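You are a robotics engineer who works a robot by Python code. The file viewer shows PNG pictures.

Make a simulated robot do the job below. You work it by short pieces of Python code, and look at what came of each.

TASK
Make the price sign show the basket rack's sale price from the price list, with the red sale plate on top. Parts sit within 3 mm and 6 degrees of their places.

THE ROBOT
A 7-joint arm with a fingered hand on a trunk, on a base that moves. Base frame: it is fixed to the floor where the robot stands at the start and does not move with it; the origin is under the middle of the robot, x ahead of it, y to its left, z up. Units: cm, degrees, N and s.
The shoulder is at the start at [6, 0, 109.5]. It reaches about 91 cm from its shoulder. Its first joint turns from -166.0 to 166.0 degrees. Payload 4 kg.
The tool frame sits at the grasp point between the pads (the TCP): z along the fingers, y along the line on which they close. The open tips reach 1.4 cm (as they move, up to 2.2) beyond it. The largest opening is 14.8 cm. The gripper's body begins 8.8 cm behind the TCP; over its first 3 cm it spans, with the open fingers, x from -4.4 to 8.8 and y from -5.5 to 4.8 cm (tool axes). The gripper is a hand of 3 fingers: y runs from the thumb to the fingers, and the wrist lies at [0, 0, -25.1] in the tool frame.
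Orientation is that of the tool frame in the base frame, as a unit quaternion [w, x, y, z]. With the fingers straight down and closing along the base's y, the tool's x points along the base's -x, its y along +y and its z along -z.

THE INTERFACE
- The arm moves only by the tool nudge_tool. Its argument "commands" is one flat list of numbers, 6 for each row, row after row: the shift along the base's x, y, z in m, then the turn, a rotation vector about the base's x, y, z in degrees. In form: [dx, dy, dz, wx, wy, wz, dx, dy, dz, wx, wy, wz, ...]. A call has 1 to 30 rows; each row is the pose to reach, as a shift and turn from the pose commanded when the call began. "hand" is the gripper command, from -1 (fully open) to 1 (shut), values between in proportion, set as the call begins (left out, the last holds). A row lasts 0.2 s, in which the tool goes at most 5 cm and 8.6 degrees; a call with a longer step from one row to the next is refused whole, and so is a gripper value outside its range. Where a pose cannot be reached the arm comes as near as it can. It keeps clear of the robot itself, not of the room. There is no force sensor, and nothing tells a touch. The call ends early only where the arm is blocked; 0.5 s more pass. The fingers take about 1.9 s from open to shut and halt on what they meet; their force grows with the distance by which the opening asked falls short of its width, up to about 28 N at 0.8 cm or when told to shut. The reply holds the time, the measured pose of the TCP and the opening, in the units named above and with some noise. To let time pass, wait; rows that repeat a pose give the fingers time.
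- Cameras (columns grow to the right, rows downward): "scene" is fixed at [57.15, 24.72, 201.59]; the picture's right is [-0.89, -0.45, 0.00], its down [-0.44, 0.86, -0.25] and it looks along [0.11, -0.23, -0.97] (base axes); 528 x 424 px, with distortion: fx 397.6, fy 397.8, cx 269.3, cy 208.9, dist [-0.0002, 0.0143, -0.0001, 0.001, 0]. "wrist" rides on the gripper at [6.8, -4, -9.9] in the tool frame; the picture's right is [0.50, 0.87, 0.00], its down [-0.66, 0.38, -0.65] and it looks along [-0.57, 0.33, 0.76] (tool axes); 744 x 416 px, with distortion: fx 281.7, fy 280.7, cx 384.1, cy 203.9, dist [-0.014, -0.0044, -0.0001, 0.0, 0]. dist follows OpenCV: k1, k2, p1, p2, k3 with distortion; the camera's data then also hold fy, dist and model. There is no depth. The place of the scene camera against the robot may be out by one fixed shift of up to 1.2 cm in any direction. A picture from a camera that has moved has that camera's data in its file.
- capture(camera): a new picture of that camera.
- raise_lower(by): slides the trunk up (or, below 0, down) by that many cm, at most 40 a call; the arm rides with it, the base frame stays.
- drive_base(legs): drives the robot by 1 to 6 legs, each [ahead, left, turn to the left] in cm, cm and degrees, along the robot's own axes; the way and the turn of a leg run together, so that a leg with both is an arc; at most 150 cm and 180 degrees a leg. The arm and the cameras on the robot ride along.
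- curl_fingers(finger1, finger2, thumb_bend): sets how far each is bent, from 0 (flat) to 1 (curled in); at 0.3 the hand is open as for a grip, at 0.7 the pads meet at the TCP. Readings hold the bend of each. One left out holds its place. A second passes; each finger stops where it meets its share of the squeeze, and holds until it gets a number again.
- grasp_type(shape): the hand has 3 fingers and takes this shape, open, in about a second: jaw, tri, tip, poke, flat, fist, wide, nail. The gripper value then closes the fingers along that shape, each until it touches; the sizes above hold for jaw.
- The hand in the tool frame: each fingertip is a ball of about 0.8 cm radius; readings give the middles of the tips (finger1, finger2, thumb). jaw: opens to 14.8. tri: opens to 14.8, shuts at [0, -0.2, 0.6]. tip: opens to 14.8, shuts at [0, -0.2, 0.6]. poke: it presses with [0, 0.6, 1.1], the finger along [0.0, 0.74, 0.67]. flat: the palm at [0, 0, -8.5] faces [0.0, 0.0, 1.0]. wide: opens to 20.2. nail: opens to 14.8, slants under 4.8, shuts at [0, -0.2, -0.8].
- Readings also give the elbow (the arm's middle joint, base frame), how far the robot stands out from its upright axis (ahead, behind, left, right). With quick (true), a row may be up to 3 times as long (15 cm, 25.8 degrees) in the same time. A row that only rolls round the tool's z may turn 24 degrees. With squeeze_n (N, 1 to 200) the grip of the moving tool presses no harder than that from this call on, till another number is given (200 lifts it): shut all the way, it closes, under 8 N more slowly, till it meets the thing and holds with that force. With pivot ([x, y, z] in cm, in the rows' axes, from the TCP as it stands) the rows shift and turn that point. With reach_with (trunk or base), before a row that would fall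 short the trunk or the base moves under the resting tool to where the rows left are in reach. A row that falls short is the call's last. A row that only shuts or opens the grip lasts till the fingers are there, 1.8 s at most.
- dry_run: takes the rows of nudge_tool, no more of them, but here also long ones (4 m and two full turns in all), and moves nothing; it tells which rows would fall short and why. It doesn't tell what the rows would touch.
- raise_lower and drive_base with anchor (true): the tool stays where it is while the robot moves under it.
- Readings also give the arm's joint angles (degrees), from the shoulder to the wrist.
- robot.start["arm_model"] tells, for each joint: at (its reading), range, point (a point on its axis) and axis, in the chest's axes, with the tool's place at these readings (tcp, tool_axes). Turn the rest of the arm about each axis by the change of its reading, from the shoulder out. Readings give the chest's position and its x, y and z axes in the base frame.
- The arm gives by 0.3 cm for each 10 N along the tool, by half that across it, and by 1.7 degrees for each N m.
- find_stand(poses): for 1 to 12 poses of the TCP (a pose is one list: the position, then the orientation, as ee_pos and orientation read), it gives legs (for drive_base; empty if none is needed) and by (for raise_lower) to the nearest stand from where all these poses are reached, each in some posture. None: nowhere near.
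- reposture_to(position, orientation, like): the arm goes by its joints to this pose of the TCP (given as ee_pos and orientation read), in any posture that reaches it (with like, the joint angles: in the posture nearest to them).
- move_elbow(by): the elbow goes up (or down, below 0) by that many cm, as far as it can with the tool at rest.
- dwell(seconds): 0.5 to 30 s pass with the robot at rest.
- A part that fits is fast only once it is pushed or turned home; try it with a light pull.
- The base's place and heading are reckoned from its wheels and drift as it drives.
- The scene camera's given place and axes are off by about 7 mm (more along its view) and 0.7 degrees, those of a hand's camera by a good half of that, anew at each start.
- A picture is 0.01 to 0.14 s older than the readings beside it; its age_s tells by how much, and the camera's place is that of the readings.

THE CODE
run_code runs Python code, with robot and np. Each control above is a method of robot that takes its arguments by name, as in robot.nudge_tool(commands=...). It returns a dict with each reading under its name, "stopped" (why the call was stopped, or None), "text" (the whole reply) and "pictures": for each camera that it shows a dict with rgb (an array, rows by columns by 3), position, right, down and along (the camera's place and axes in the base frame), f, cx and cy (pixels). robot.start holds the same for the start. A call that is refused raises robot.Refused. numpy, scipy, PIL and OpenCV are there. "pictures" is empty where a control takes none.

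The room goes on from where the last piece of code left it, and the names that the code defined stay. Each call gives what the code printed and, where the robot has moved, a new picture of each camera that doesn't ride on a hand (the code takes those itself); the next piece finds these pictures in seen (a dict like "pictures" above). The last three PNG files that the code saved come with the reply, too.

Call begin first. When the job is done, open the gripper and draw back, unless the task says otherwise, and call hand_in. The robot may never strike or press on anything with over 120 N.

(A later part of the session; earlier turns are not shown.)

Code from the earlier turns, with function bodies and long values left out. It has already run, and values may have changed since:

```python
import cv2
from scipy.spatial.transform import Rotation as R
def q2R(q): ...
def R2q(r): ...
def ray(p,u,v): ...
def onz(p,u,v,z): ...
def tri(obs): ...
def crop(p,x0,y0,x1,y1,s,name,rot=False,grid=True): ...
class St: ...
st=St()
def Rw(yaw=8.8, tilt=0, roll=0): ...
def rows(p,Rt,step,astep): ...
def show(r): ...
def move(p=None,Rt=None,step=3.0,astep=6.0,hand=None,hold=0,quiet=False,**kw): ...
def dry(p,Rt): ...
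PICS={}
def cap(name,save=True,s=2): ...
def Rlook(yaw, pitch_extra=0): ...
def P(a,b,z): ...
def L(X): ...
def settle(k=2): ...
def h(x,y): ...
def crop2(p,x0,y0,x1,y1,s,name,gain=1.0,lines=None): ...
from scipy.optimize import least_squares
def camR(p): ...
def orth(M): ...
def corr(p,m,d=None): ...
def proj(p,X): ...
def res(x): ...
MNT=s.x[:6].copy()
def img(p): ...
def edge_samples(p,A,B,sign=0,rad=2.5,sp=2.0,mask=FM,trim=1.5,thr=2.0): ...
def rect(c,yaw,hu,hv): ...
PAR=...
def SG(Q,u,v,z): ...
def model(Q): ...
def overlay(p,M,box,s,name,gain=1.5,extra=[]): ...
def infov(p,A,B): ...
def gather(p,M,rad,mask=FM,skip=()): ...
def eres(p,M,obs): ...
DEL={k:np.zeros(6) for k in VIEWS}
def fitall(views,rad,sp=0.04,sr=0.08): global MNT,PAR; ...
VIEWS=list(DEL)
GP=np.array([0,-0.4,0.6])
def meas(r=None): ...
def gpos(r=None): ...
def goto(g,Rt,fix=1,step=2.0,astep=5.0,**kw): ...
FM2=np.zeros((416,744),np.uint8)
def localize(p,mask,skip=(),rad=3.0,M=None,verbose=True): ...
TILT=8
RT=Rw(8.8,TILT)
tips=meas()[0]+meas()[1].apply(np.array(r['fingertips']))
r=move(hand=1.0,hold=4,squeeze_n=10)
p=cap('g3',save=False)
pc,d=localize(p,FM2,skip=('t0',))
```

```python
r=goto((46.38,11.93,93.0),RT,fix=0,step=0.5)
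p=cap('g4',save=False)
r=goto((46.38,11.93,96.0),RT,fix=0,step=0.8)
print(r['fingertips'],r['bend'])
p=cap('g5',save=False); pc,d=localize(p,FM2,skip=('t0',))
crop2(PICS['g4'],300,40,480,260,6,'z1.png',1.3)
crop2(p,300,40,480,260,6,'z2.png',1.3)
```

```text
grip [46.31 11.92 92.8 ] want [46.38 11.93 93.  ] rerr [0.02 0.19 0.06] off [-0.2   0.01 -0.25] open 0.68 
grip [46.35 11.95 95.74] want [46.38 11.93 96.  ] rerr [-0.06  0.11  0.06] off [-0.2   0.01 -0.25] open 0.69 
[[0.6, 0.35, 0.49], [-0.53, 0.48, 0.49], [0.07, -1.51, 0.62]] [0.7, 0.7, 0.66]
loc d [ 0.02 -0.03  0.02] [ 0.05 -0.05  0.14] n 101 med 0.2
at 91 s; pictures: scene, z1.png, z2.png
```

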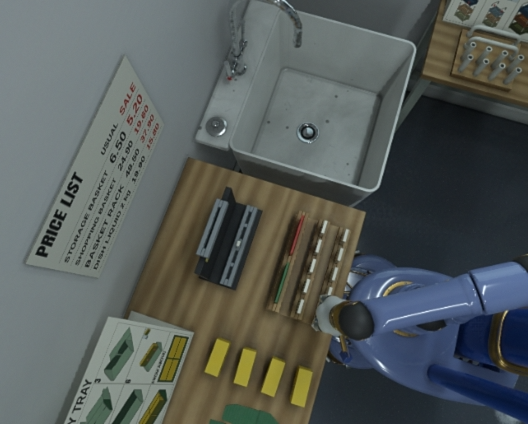

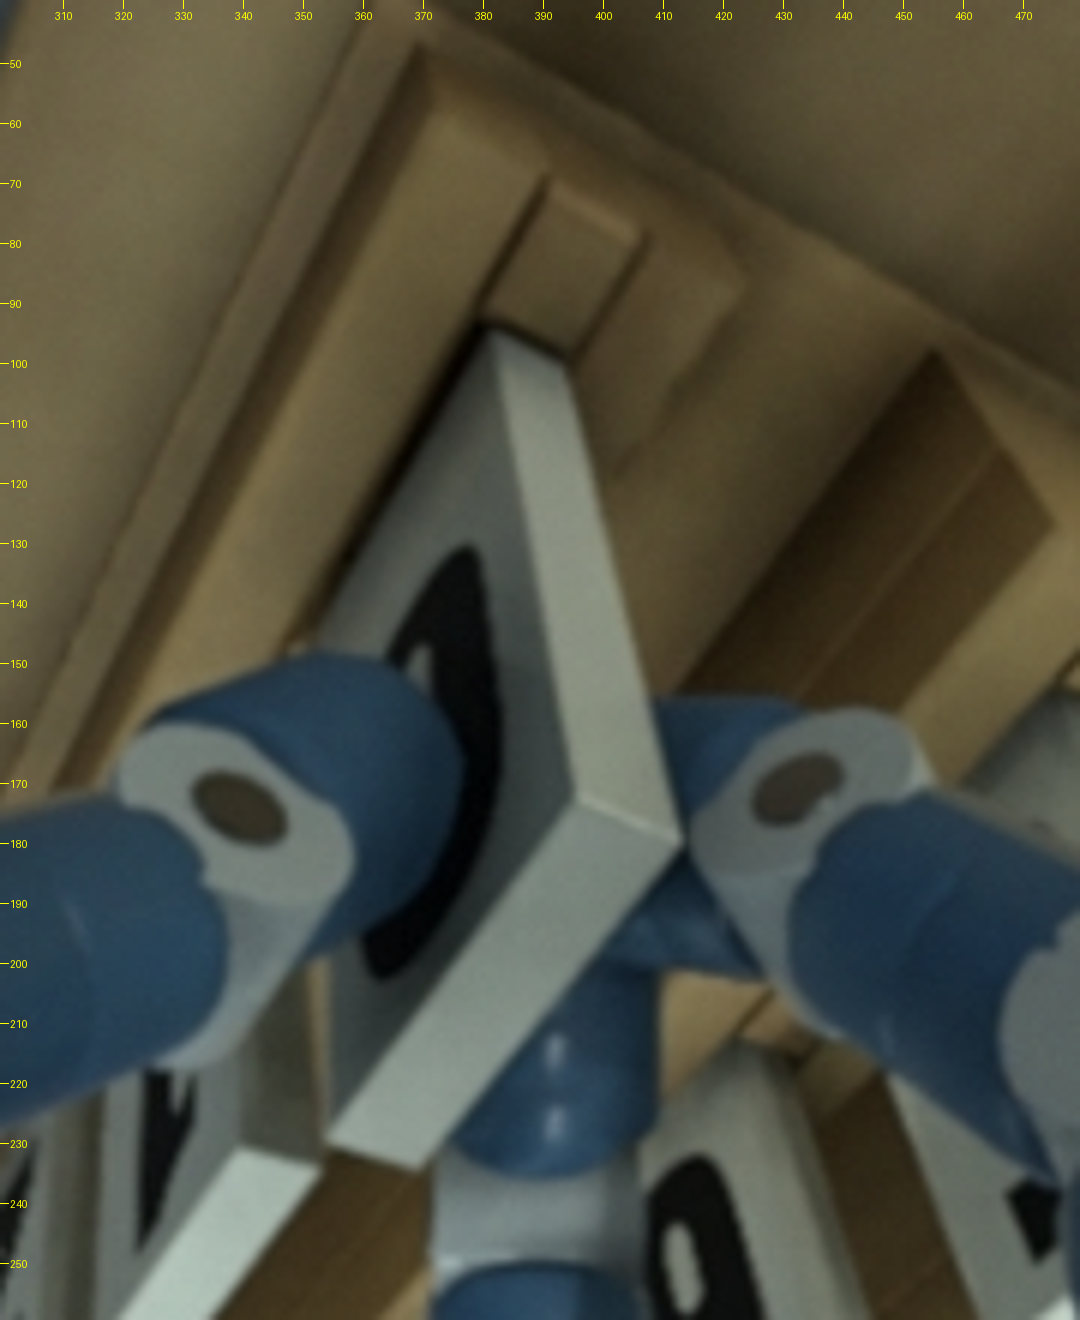

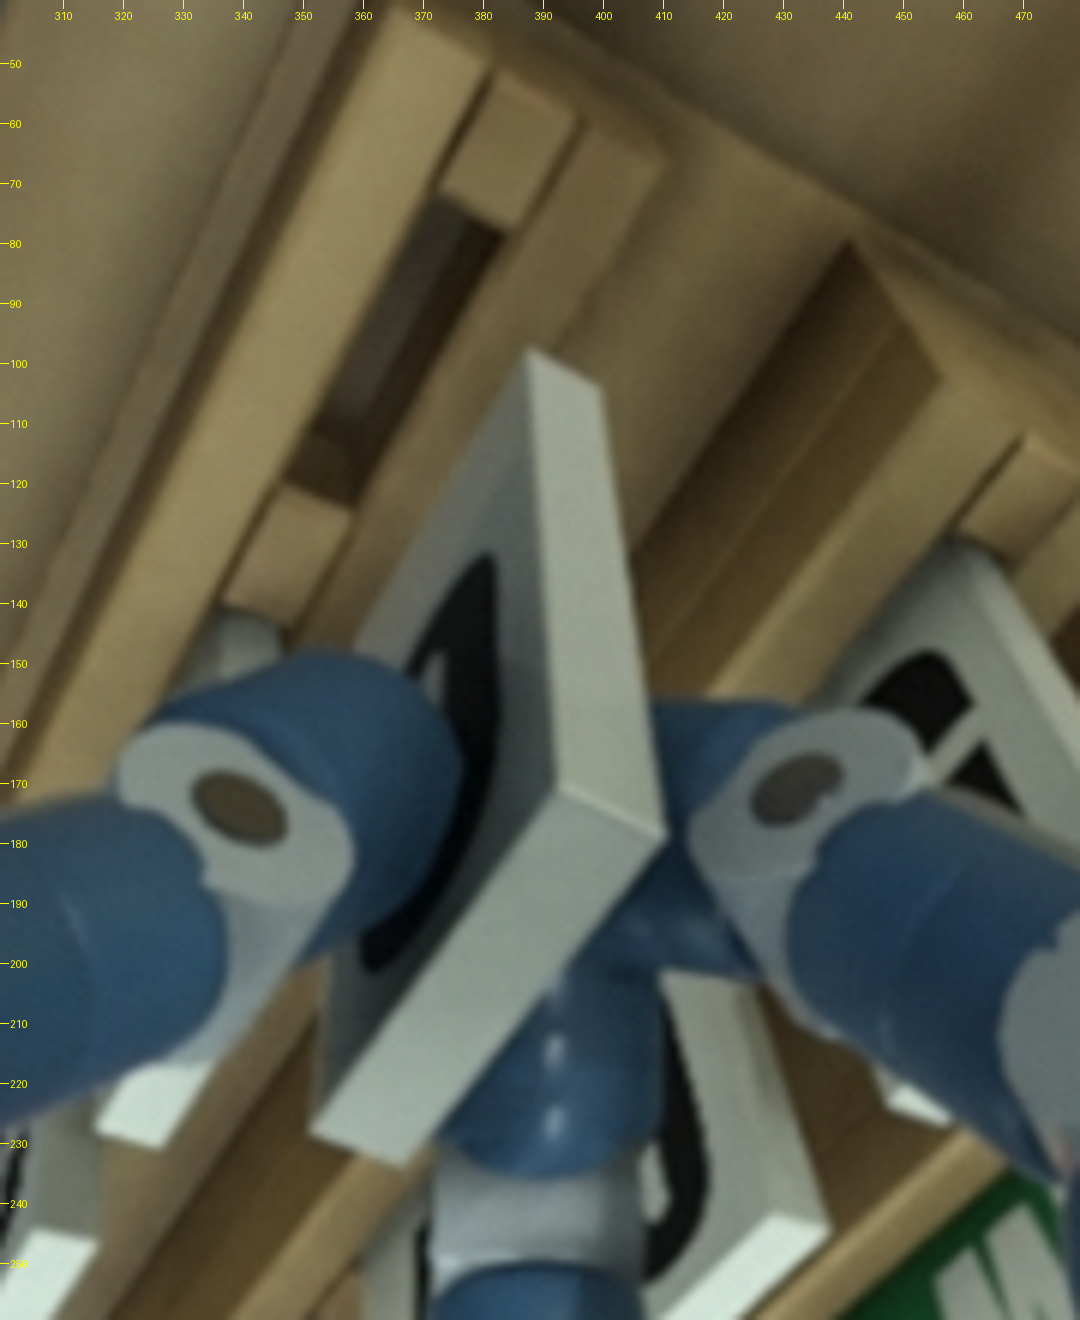

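```python
E0=R.from_euler('z',8.8,degrees=True)
def boxpts(x,W,T,H):
    # x: top-centre (a,b,z), rotvec (deg) in the table frame ; returns dict of corners in base frame
    Rm=E0*R.from_rotvec(x[3:6],degrees=True); c=P(*x[:3]); o={}
    for zn,z in (('t',0),('b',-H)):
        for un,u in (('F',-T/2),('B',T/2)):
            for vn,v in (('L',W/2),('R',-W/2)): o[zn+un+vn]=c+Rm.apply([u,v,z])
    return o
EDG=[('tFR','tFL'),('tFL','tBL'),('tBL','tBR'),('tBR','tFR'),('tFL','bFL'),('tBL','bBL'),('bFL','bBL'),('bFL','bFR'),('tFR','bFR')]
def boxM(x,W,T,H):
    o=boxpts(x,W,T,H); return {'x'+a+b:(o[a],o[b],0) for a,b in EDG}
FM3=np.zeros((416,744),np.uint8)
cv2.fillPoly(FM3,[np.array([(352,144),(368,148),(380,162),(380,178),(366,198),(345,206),(300,215),(300,160)],np.int32)],1)
def fitbox(pc,x0,W,T,H,pts=None,freeH=False,mask=FM3,rads=(2.5,1.5),prior=None,skip=()):
    x=np.r_[x0,H]
    pw=np.array([0.5,0.5,0.5,5,10,5,0.5 if freeH else 0.001]) if prior is None else np.array(prior)
    xp=x.copy()
    if pts:
        def f(x):
            o=boxpts(x,W,T,x[6]); return np.concatenate([(proj(pc,o[k])[0]-uv)/0.5 for k,uv in pts.items()]+[(x-xp)/pw])
        x=least_squares(f,x).x
    for rr in rads:
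        ob=gather(pc,boxM(x,W,T,x[6]),rr,mask,skip)
        def f(x):
            e=eres(pc,boxM(x,W,T,x[6]),ob)/0.4
            return np.r_[np.sign(e)*np.sqrt(np.log1p(e*e)),(x-xp)/pw]
        s=least_squares(f,x); x=s.x
    e=eres(pc,boxM(x,W,T,x[6]),ob); o=boxpts(x,W,T,x[6]); bc=L(np.mean([o[k] for k in o if k[0]=='b'],0))
    print('box top',x[:3],'rot',x[3:6],'H',x[6].round(2),'bottom',bc,'n',len(e),'med',np.median(np.abs(e)).round(2),'sd',np.sqrt(np.diag(np.linalg.inv(s.jac.T@s.jac))))
    return x,bc
pts=dict(tFL=(392.3,170.7),tBL=(410.3,178.3),tFR=(351,228),tBR=(366.5,233.8),bFL=(387.3,97.3),bBL=(399.3,104.3))
x,bc=fitbox(pc,[46.1,11.93,97.2,0,-8,0],3.6,0.8,7,pts,freeH=True)
print(gpos())
overlay(pc,boxM(x,3.6,0.8,x[6]),(300,70,480,260),6,'z1.png',1.3)
pc4,_=localize(PICS['g4'],FM2,skip=('t0',))
x4,_=fitbox(pc4,[46.2,11.93,94.28,0,-2,0],3.6,0.8,7,dict(tFL=(395.5,172),tBL=(413.3,179.5),tFR=(353.5,229),tBR=(369,234.5),bFL=(381.3,94),bBL=(393.5,100)),freeH=True)
pc3,_=localize(PICS['g3'],FM2,skip=('t0',))
x3,_=fitbox(pc3,[46.2,11.93,92.83,0,-2,0],3.6,0.8,5.5,dict(tFL=(396,172.5),tBL=(413.3,179.5),tFR=(353.5,229),tBR=(369,234.5),bFL=(383,104),bBL=(396,110)),freeH=True)
```

```text
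box top [45.96 12.09 97.57] rot [ 0.76 -6.7   0.46] H 6.93 bottom [46.77 12.19 90.68] n 122 med 0.09 sd [0.02 0.02 0.03 0.29 0.22 0.16 0.13]
[46.35 11.95 95.74]
loc d [-0.03 -0.01 -0.02] [-0.11  0.02  0.08] n 103 med 0.19
box top [46.   12.05 94.55] rot [ 0.6  -2.29  0.18] H 6.92 bottom [46.28 12.13 87.63] n 129 med 0.09 sd [0.02 0.02 0.03 0.29 0.26 0.17 0.12]
loc d [ 0.02 -0.04 -0.05] [-0.05  0.01  0.08] n 123 med 0.25
box top [46.01 12.03 93.09] rot [ 0.39 -2.    0.11] H 5.76 bottom [46.21 12.07 87.34] n 104 med 0.08 sd [0.02 0.02 0.03 0.32 0.3  0.19 0.11]
at 91 s; pictures: z1.png
```

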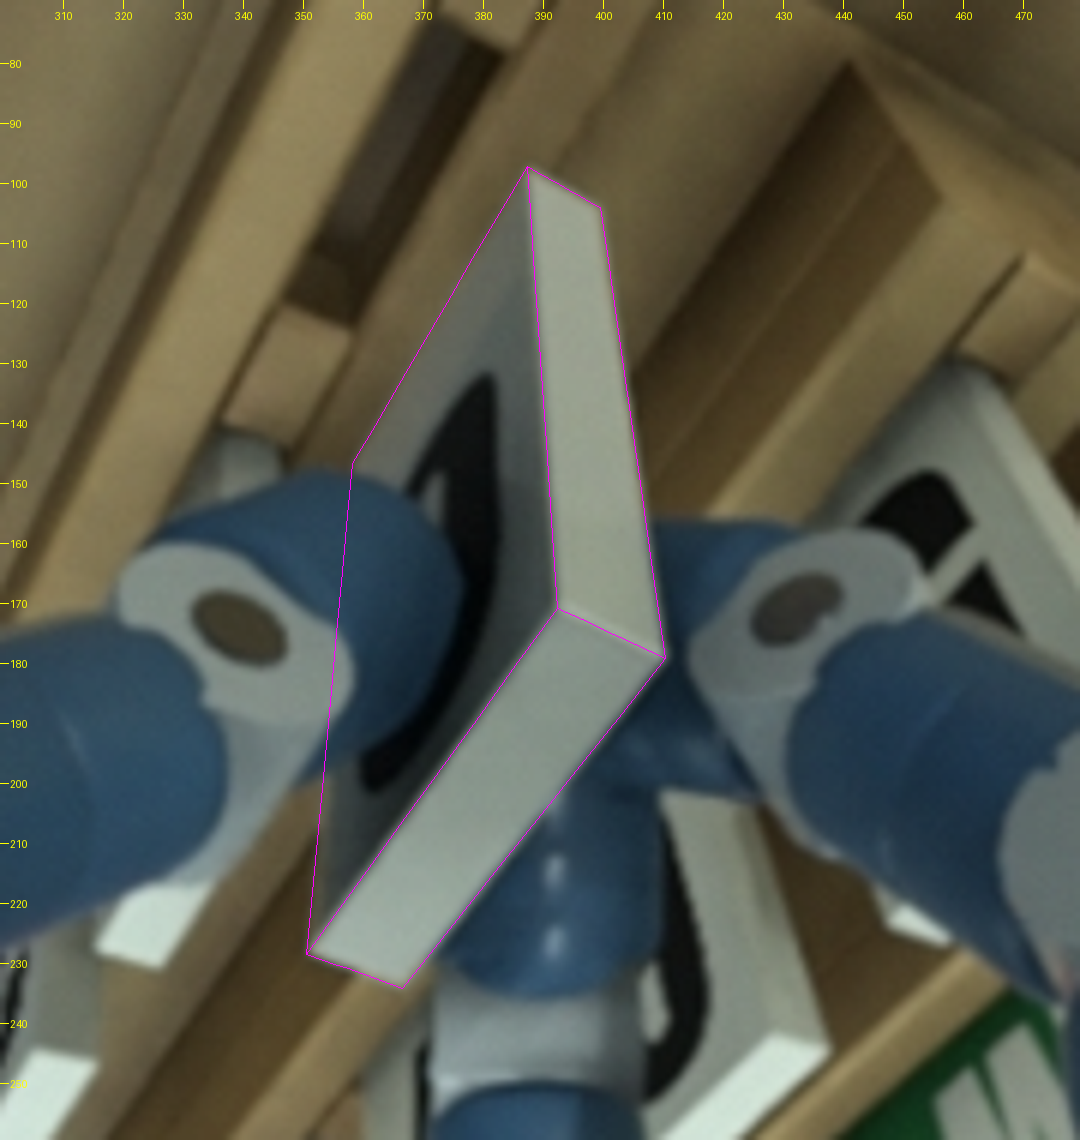

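```python
pc2,_=localize(PICS['g2'],FM2,skip=('t0',))
for W_,T_ in ((3.6,0.8),(3.63,0.83),(3.66,0.85)):
    print(W_,T_)
    x2,_=fitbox(pc2,[46.33,11.94,92.83,0,0,0],W_,T_,5.8,None,freeH=True)
    x3,_=fitbox(pc3,x3[:6],W_,T_,5.8,None,freeH=True)
    x5,_=fitbox(pc,x[:6],W_,T_,7,None,freeH=True)
r=goto((46.38,11.93,103.5),RT,fix=0,step=2)
RT6=Rw(8.8,6.5)
r=goto((66,-7.65,103.5),RT6,fix=0,step=2.5)
r=goto((73.8,-7.65,99),RT6,fix=0,step=1.5)
r=goto((73.8,-7.65,96.5),RT6,fix=1,step=1.5)
p=cap('g6',save=False); pc,d=localize(p,FM2,skip=('t0',))
overlay(pc,model(PAR),(0,0,744,416),2,'z1.png',1.3)
```

```text
loc d [ 0.02 -0.05 -0.06] [-0.06  0.    0.09] n 121 med 0.25
3.6 0.8
box top [46.25 12.   92.94] rot [-0.13  0.05  0.11] H 5.76 bottom [46.25 11.99 87.19] n 102 med 0.09 sd [0.02 0.02 0.03 0.31 0.32 0.2  0.11]
box top [46.   12.03 93.09] rot [ 0.43 -1.87  0.06] H 6.18 bottom [46.21 12.08 86.91] n 121 med 0.09 sd [0.02 0.02 0.03 0.31 0.3  0.18 0.12]
box top [45.96 12.09 97.57] rot [ 0.78 -6.7   0.46] H 6.93 bottom [46.77 12.19 90.69] n 122 med 0.09 sd [0.02 0.02 0.03 0.29 0.22 0.16 0.13]
3.63 0.83
box top [46.37 11.86 92.76] rot [-0.56 -0.39 -0.33] H 6.45 bottom [46.41 11.8  86.32] n 118 med 0.05 sd [0.02 0.03 0.03 0.3  0.31 0.18 0.12]
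box top [46.12 11.89 92.9 ] rot [-0.08 -2.36 -0.3 ] H 6.5 bottom [46.39 11.88 86.41] n 120 med 0.08 sd [0.02 0.02 0.03 0.3  0.28 0.18 0.13]
box top [46.08 11.94 97.38] rot [ 0.09 -7.27  0.1 ] H 7.39 bottom [47.02 11.96 90.04] n 121 med 0.07 sd [0.02 0.02 0.03 0.28 0.21 0.16 0.14]
3.66 0.85
box top [46.46 11.76 92.62] rot [-0.83 -0.69 -0.49] H 6.65 bottom [46.54 11.66 85.97] n 119 med 0.08 sd [0.02 0.03 0.04 0.31 0.32 0.19 0.13]
box top [46.21 11.77 92.76] rot [-0.43 -2.8  -0.56] H 6.29 bottom [46.51 11.73 86.49] n 104 med 0.11 sd [0.02 0.02 0.03 0.31 0.29 0.19 0.12]
box top [46.16 11.84 97.25] rot [-0.22 -7.53 -0.12] H 7.67 bottom [47.16 11.81 89.65] n 120 med 0.1 sd [0.02 0.02 0.03 0.28 0.21 0.16 0.15]
grip [ 46.37  11.78 103.18] want [ 46.38  11.93 103.5 ] rerr [-0.06  0.11  0.06] off [-0.2   0.01 -0.25] open 0.69 
grip [ 66.06  -7.62 103.17] want [ 66.    -7.65 103.5 ] rerr [0.21 0.09 0.31] off [-0.2   0.01 -0.25] open 0.69 
grip [73.82 -7.73 98.86] want [73.8  -7.65 99.  ] rerr [0.05 0.08 0.3 ] off [-0.2   0.01 -0.25] open 0.69 
grip [73.66 -7.6  96.36] want [73.8  -7.65 96.5 ] rerr [ 0.16  0.17 -0.34] off [-0.32  0.01 -0.07] open 0.69 
loc d [ 0.16 -0.04 -0.06] [-0.11 -0.05  0.2 ] n 83 med 0.33
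at 98 s; pictures: scene, z1.png
```

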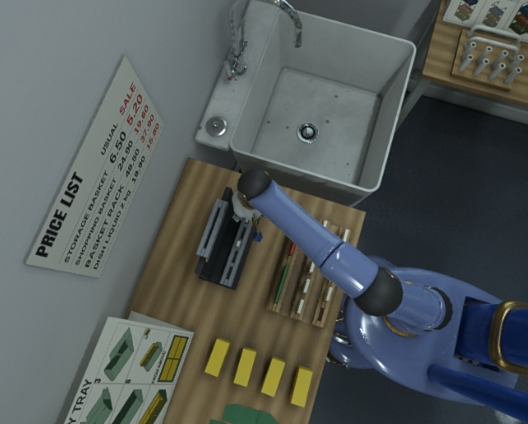

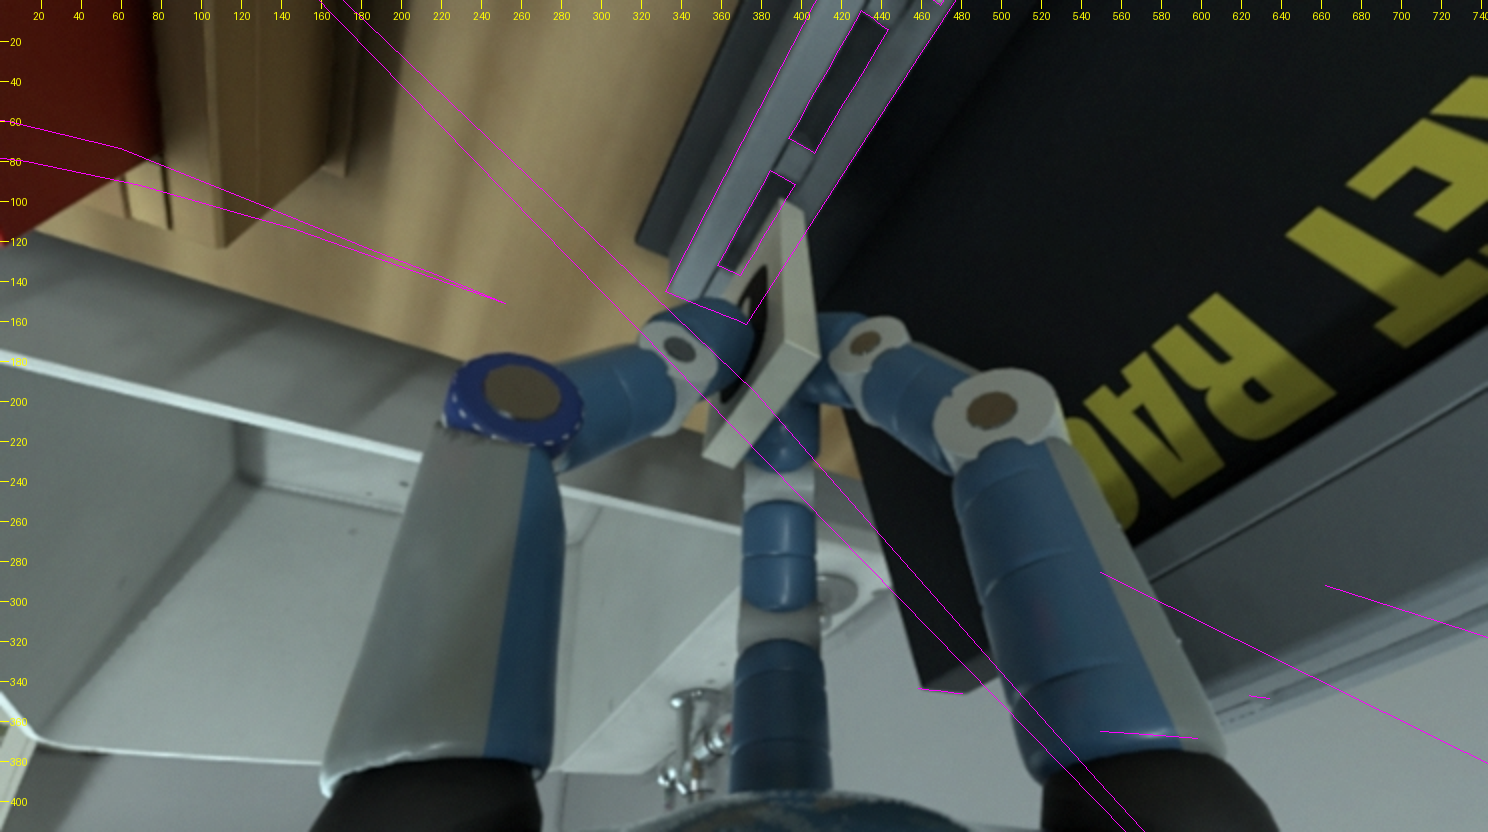

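```python
cc={k:corr(PICS[k],MNT,DEL[k]) for k in VIEWS}
for o in ([('c1',(270.3,46.5)),('c2',(278.3,123.5)),('c3',(339.5,190.3)),('d3',(290.7,136.3))],[('c1',(418.7,197)),('c2',(508.5,124.5)),('e1',(522.5,69))]):
    X,e=tri([(cc[k],*uv) for k,uv in o]); print(L(X),e)
model0=model
def model(Q):
    M=model0(Q)
    for sgn,nm in ((1,'L'),(-1,'R')):
        M['panelv.'+nm]=(SG(Q,Q['pu']-Q['phu'],sgn*Q['phv'],Q['pz']),SG(Q,Q['pu']-Q['phu'],sgn*Q['phv'],90),0)
        M['base.'+nm]=(SG(Q,Q['bf'],sgn*Q['bhv'],Q['bz']),SG(Q,Q['bf']+1.2,sgn*Q['bhv'],Q['bz']),0)
    M['base.F']=(SG(Q,Q['bf'],-Q['bhv'],Q['bz']),SG(Q,Q['bf'],Q['bhv'],Q['bz']),0)
    M['holdb.F']=(SG(Q,Q['hu']-Q['hhu'],-Q['hhv'],Q['hbz']),SG(Q,Q['hu']-Q['hhu'],Q['hhv'],Q['hbz']),0)
    del M['base.F']
    return M
PAR.update(bf=-3.0,bhv=13,bz=85.5,hbz=101.7)
print(L(onz(cc['e1'],393,251,101.7)),L(onz(cc['c2'],340,298,101.7)))
```

```text
[ 71.36 -11.63  85.45] [array([-0. , -0.2]), array([ 0.4, -0.1]), array([0. , 0.2]), array([0. , 0.1])]
[71.53 13.31 85.2 ] [array([0.1, 0. ]), array([0.1, 0.1]), array([-0.2, -0.1])]
[ 79.34   0.73 101.7 ] [ 78.92  -3.93 101.7 ]
at 98 s; pictures: none, as the robot has not moved
```

```python
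PAR.update(bf=-2.85,bhv=12.47,bz=85.35,hbz=101.9)
s=fitall(VIEWS,2.0)
print({k:round(float(v),2) for k,v in PAR.items()})
TW,TT,TH=3.62,0.82,7.25
def hand_frame(pc):
    return pc['position'],camR(pc)
def carry(x,pc_old,pc_new):
    # box pose fixed to the camera
    D=R.from_matrix(camR(pc_new)@camR(pc_old).T)
    c=pc_new['position']+D.apply(P(*x[:3])-pc_old['position'])
    Rm=D*E0*R.from_rotvec(x[3:6],degrees=True)
    return np.r_[L(c),(E0.inv()*Rm).as_rotvec(degrees=True)]
def tilemask(pc,x,W,T,H):
    m=FM2.copy(); o=boxpts(x,W,T,H); uv=proj(pc,np.array(list(o.values())))
    mm=np.zeros_like(m); cv2.fillConvexPoly(mm,cv2.convexHull(uv.astype(np.int32)),1)
    return m|cv2.dilate(mm,np.ones((9,9),np.uint8))
GONE=['t0']
pc5,_=localize(PICS['g5'],FM2,skip=('t0',))
x5,_=fitbox(pc5,x5[:6],TW,TT,TH)
st.box=(x5,pc5)
def look(name,dims=None,box=(290,30,470,250),s=6,mask=FM3,prior=None,skip=()):
    W,T,H=dims or (TW,TT,TH)
    p=cap(name,save=False); pc=corr(p,MNT); x0=carry(st.box[0],st.box[1],pc)
    pc,d=localize(p,tilemask(pc,x0,W,T,H),skip=tuple(GONE))
    x0=carry(st.box[0],st.box[1],pc)
    x,bc=fitbox(pc,x0,W,T,H,mask=mask,prior=prior or [0.15,0.15,0.15,2,5,2,0.001],skip=skip)
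    print('  change in hand',x[:6]-x0,'grip',gpos())
    st.box=(x,pc); st.bc=bc
    MM={k:v for k,v in model(PAR).items() if k.startswith(('slot','rail','tslot','hold.')) and infov(pc,v[0],v[1])}; MM.update(boxM(x,W,T,H))
    overlay(pc,MM,box,s,'z1.png',1.6); crop2(p,*box,s,'z2.png',1.6)
    return x,bc
x,bc=look('g7')
SL=[(PAR['sa'],PAR['sb']+v) for v in (PAR['c2'],PAR['c1'],-PAR['c1'],-PAR['c2'])]; print(SL)
```

```text
n 5185 med abs px 0.15678974195260073 mnt [-0.22 -0.23 -0.14 -0.4   0.45  0.18]
{'sa': 74.27, 'sb': 0.76, 'syaw': 8.8, 'rz': 88.72, 'rhu': 1.64, 'rhv': 12.01, 'c1': 3.61, 'c2': 8.4, 'shu': 0.45, 'shv': 1.85, 'sz': 88.72, 'dz': 91.04, 'dhu': 0.44, 'dhv': 0.73, 'hu': 6.02, 'hz': 104.08, 'hhu': 1.52, 'hhv': 7.48, 'thu': 0.34, 'thv': 5.57, 'tz': 104.12, 'pu': 6.06, 'pz': 101.74, 'phu': 0.72, 'phv': 11.98, 'tw': 1.81, 'tt': 0.41, 'z1': 92.85, 'z2': 94.83, 'z3': 95.63, 'ryaw': 8.79, 'pw': 5.49, 'pt': 0.3, 'a0': 46.34, 'b0': 11.93, 'a1': 46.34, 'b1': 6.33, 'a2': 46.35, 'b2': 0.75, 'a3': 46.35, 'b3': -4.83, 'a4': 46.34, 'b4': -10.42, 'a5': 52.82, 'b5': 11.92, 'a6': 52.82, 'b6': 6.34, 'a7': 52.82, 'b7': 0.76, 'a8': 52.82, 'b8': -4.83, 'a9': 52.82, 'b9': -10.41, 'aR': 59.31, 'bR': -6.03, 'aG': 59.31, 'bG': 7.54, 'bf': -2.88, 'bhv': 12.48, 'bz': 85.46, 'hbz': 101.83}
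loc d [ 0.12 -0.13 -0.05] [-0.05 -0.12 -0.08] n 136 med 0.24
box top [46.13 11.84 97.39] rot [ 0.19 -7.14  0.01] H 7.25 bottom [47.03 11.87 90.2 ] n 121 med 0.06 sd [0.01 0.02 0.02 0.11 0.06 0.12 0.  ]
loc d [ 0.12 -0.06 -0.06] [ 0.02 -0.14  0.13] n 101 med 0.24
box top [73.35 -7.63 97.94] rot [ 0.46 -7.05 -0.13] H 7.25 bottom [74.24 -7.58 90.74] n 122 med 0.06 sd [0.01 0.02 0.02 0.13 0.06 0.13 0.  ]
  change in hand [-0.03  0.01 -0.02 -0.07 -1.3   0.1 ] grip [73.66 -7.6  96.36]
[(np.float64(74.26889253078745), np.float64(9.162068485589396)), (np.float64(74.26889253078745), np.float64(4.370461338621961)), (np.float64(74.26889253078745), np.float64(-2.8470469993287892)), (np.float64(74.26889253078745), np.float64(-7.638654146296224))]
at 98 s; pictures: z1.png, z2.png
```

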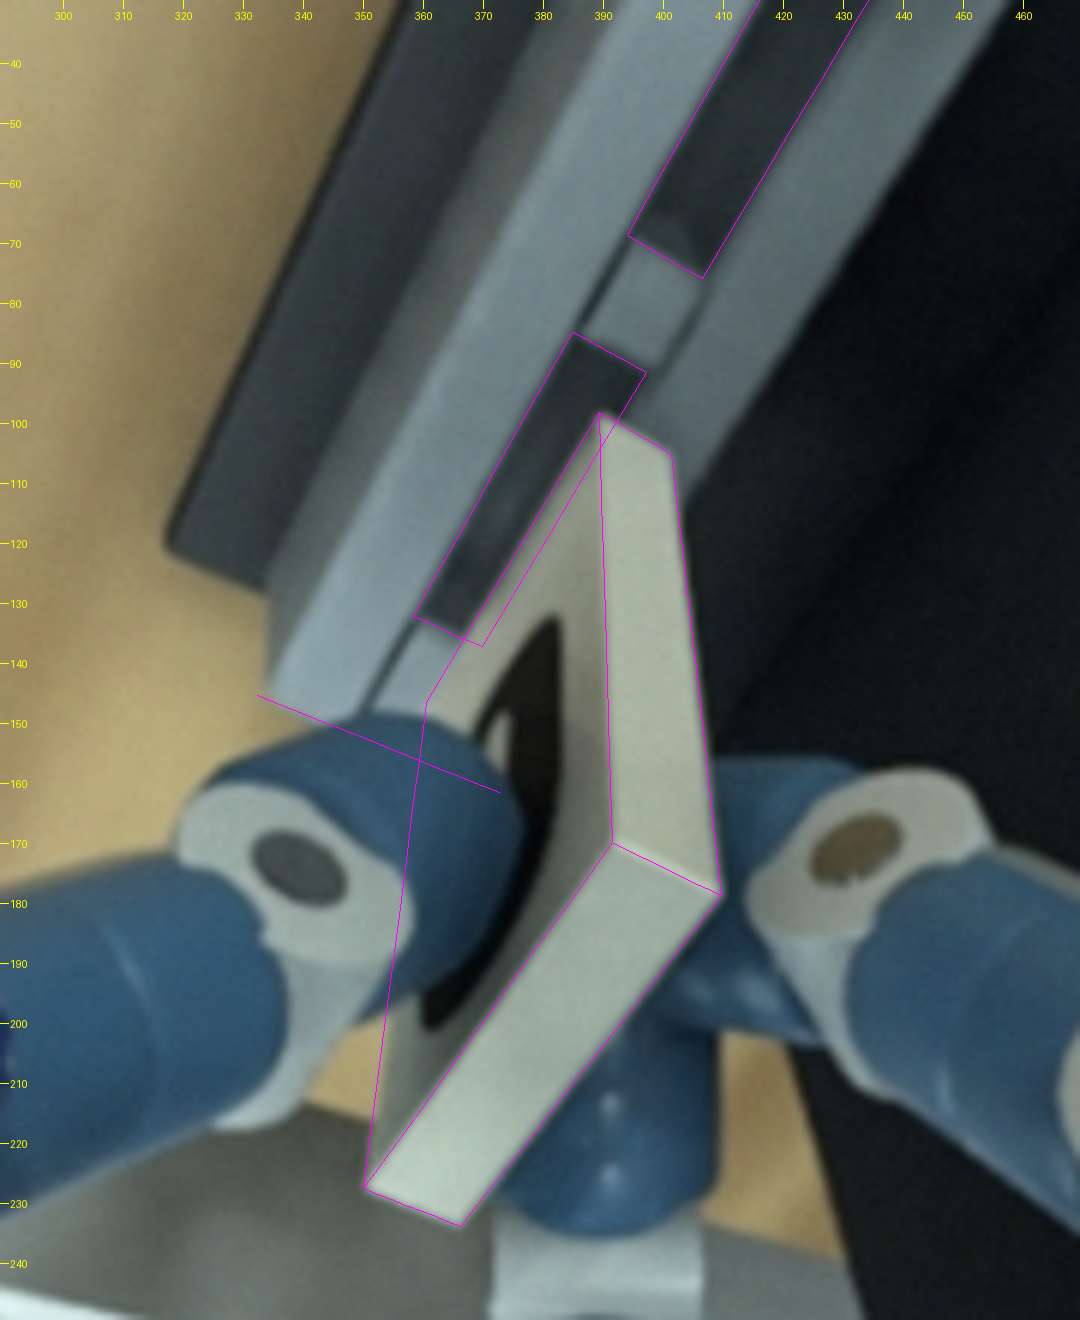

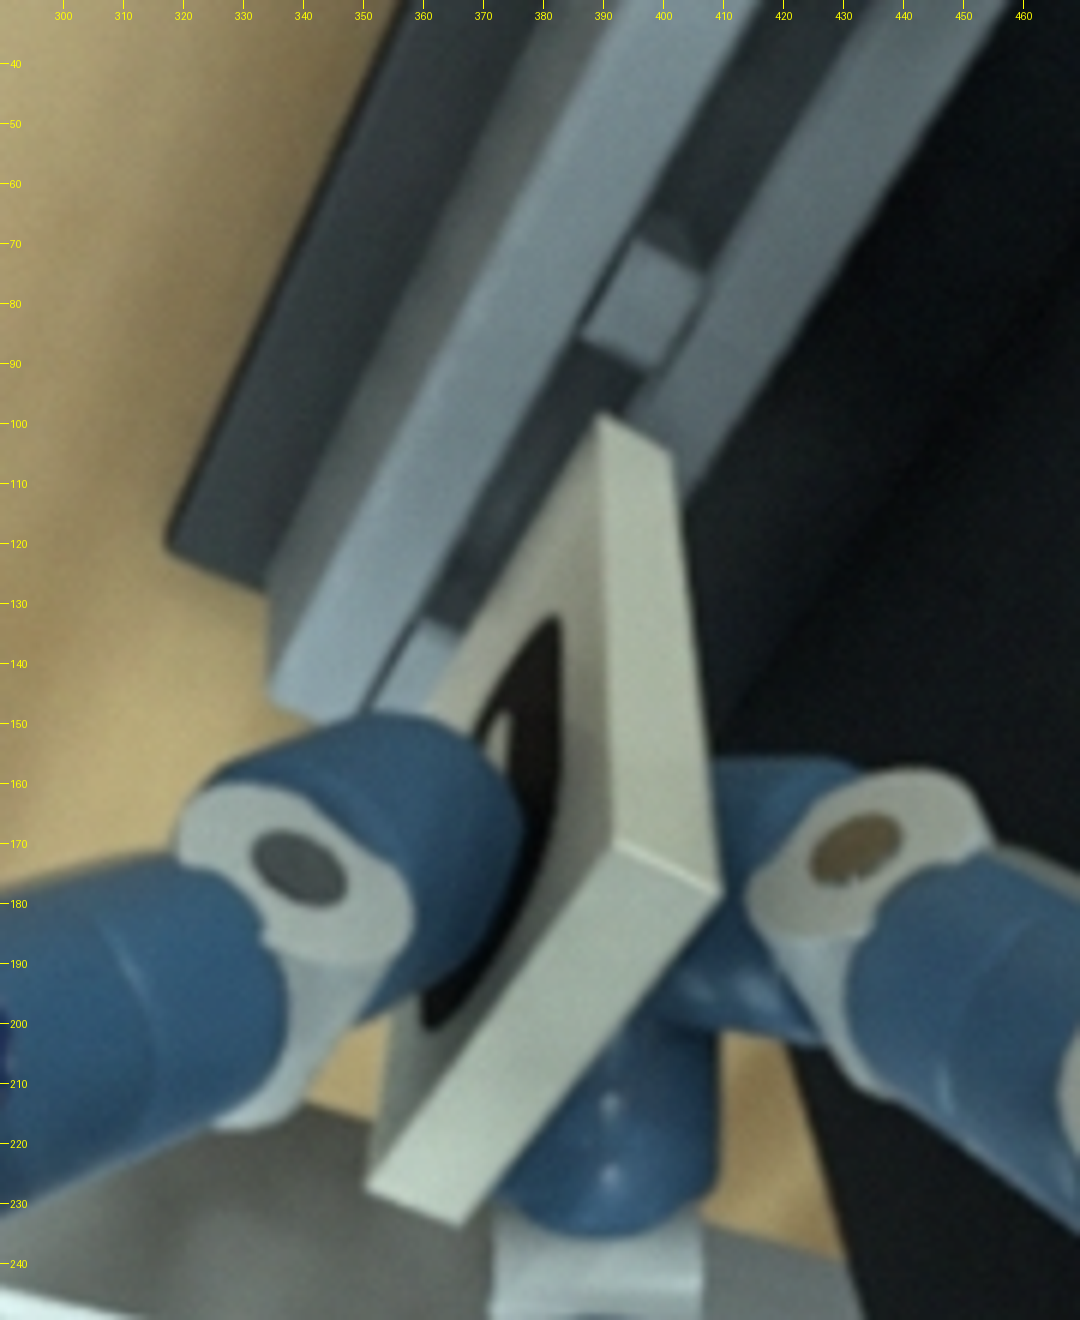

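```python
def shift(d,rot=(0,0,0),about=None,step=0.6,hold=2,**kw):
    # d in table axes; rot: rotvec in table axes (deg) about point 'about' (table coords)
    D=R.from_rotvec(E0.apply(rot),degrees=True); p_,_=meas()
    dd=P(*d)
    if about is not None:
        c=P(*about); dd=dd+(D.apply(p_-c)+c-p_)
    return move(st.p+dd,D*st.R,step=step,astep=2,hold=hold,quiet=True,**kw)
def align(tgt,rot=(0,-5,0),gain=1.0):
    x=st.box[0]; dr=(R.from_rotvec(rot,degrees=True)*R.from_rotvec(x[3:6],degrees=True).inv()).as_rotvec(degrees=True)
    return shift((np.array(tgt)-st.bc)*gain,dr,st.bc)
r=align((74.27,-7.64,89.25))
x,bc=look('g8')
```

```text
loc d [ 0.12 -0.05 -0.04] [-0.06 -0.04  0.03] n 88 med 0.35
box top [73.64 -7.62 96.49] rot [-0.24 -4.72 -0.18] H 7.25 bottom [74.24 -7.66 89.26] n 120 med 0.08 sd [0.01 0.02 0.02 0.13 0.06 0.13 0.  ]
  change in hand [ 0.   -0.01 -0.01  0.07 -0.04 -0.01] grip [73.83 -7.67 95.03]
at 100 s; pictures: scene, z1.png, z2.png
```

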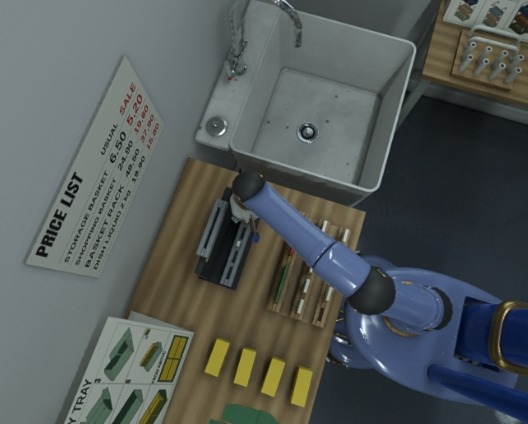

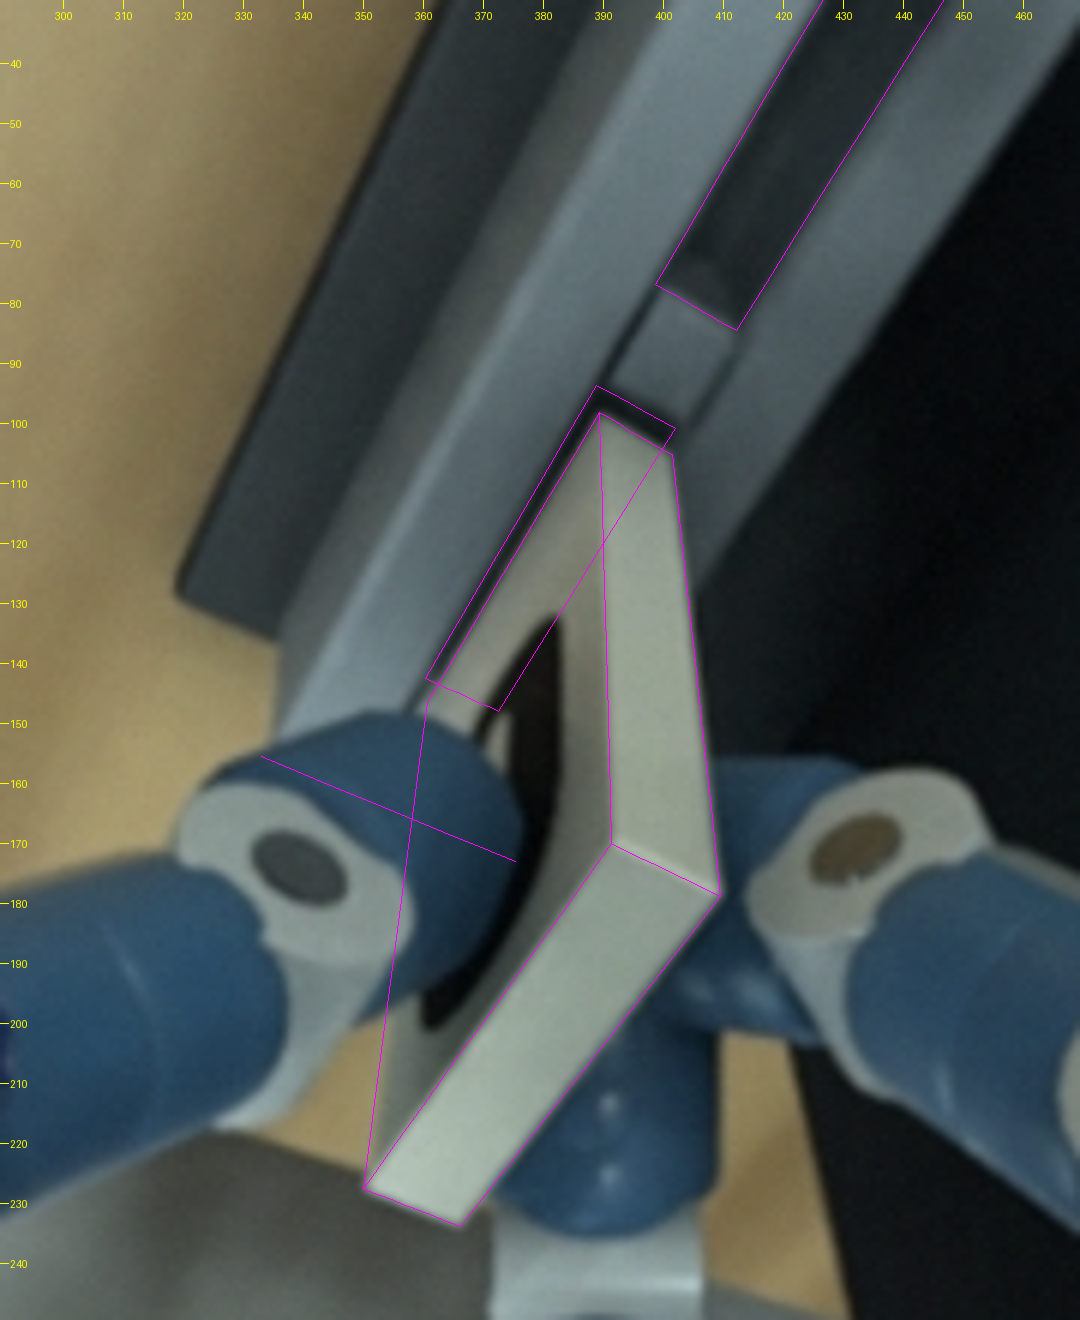

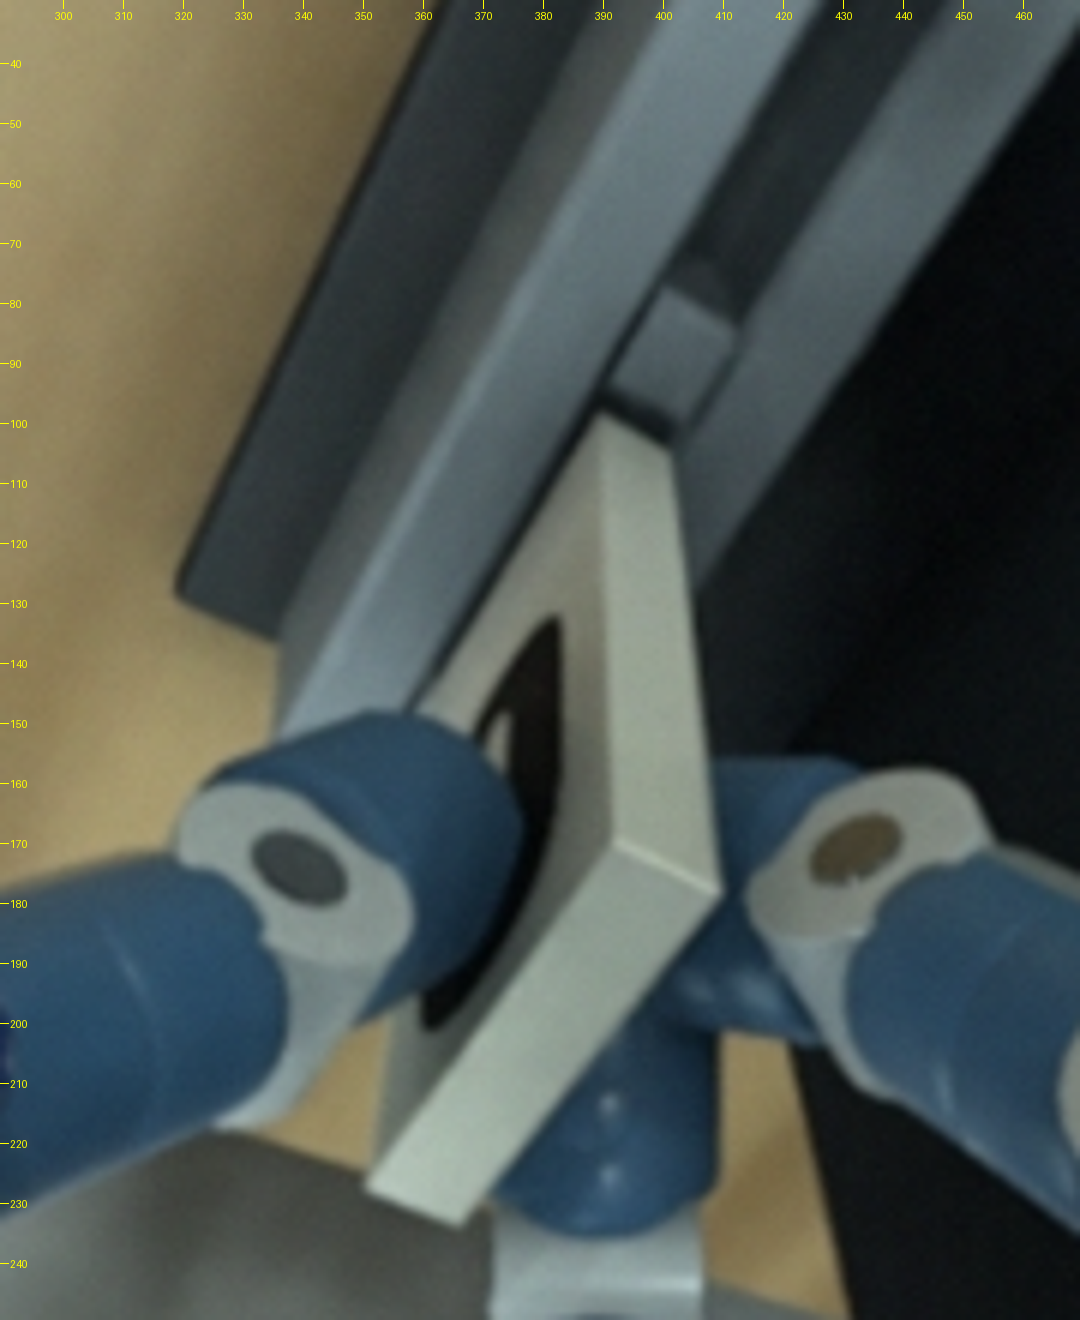

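```python
r=shift((0.05,0.01,-1.1),step=0.3)
x,bc=look('g9')
```

```text
loc d [ 0.07  0.03 -0.06] [0.03 0.05 0.06] n 90 med 0.34
box top [73.77 -7.74 95.36] rot [-1.12 -5.71 -0.32] H 7.25 bottom [74.49 -7.89 88.15] n 119 med 0.12 sd [0.01 0.02 0.02 0.16 0.06 0.14 0.  ]
  change in hand [ 0.04 -0.07 -0.09 -0.9  -0.96 -0.19] grip [74.01 -7.73 93.94]
at 101 s; pictures: scene, z1.png, z2.png
```

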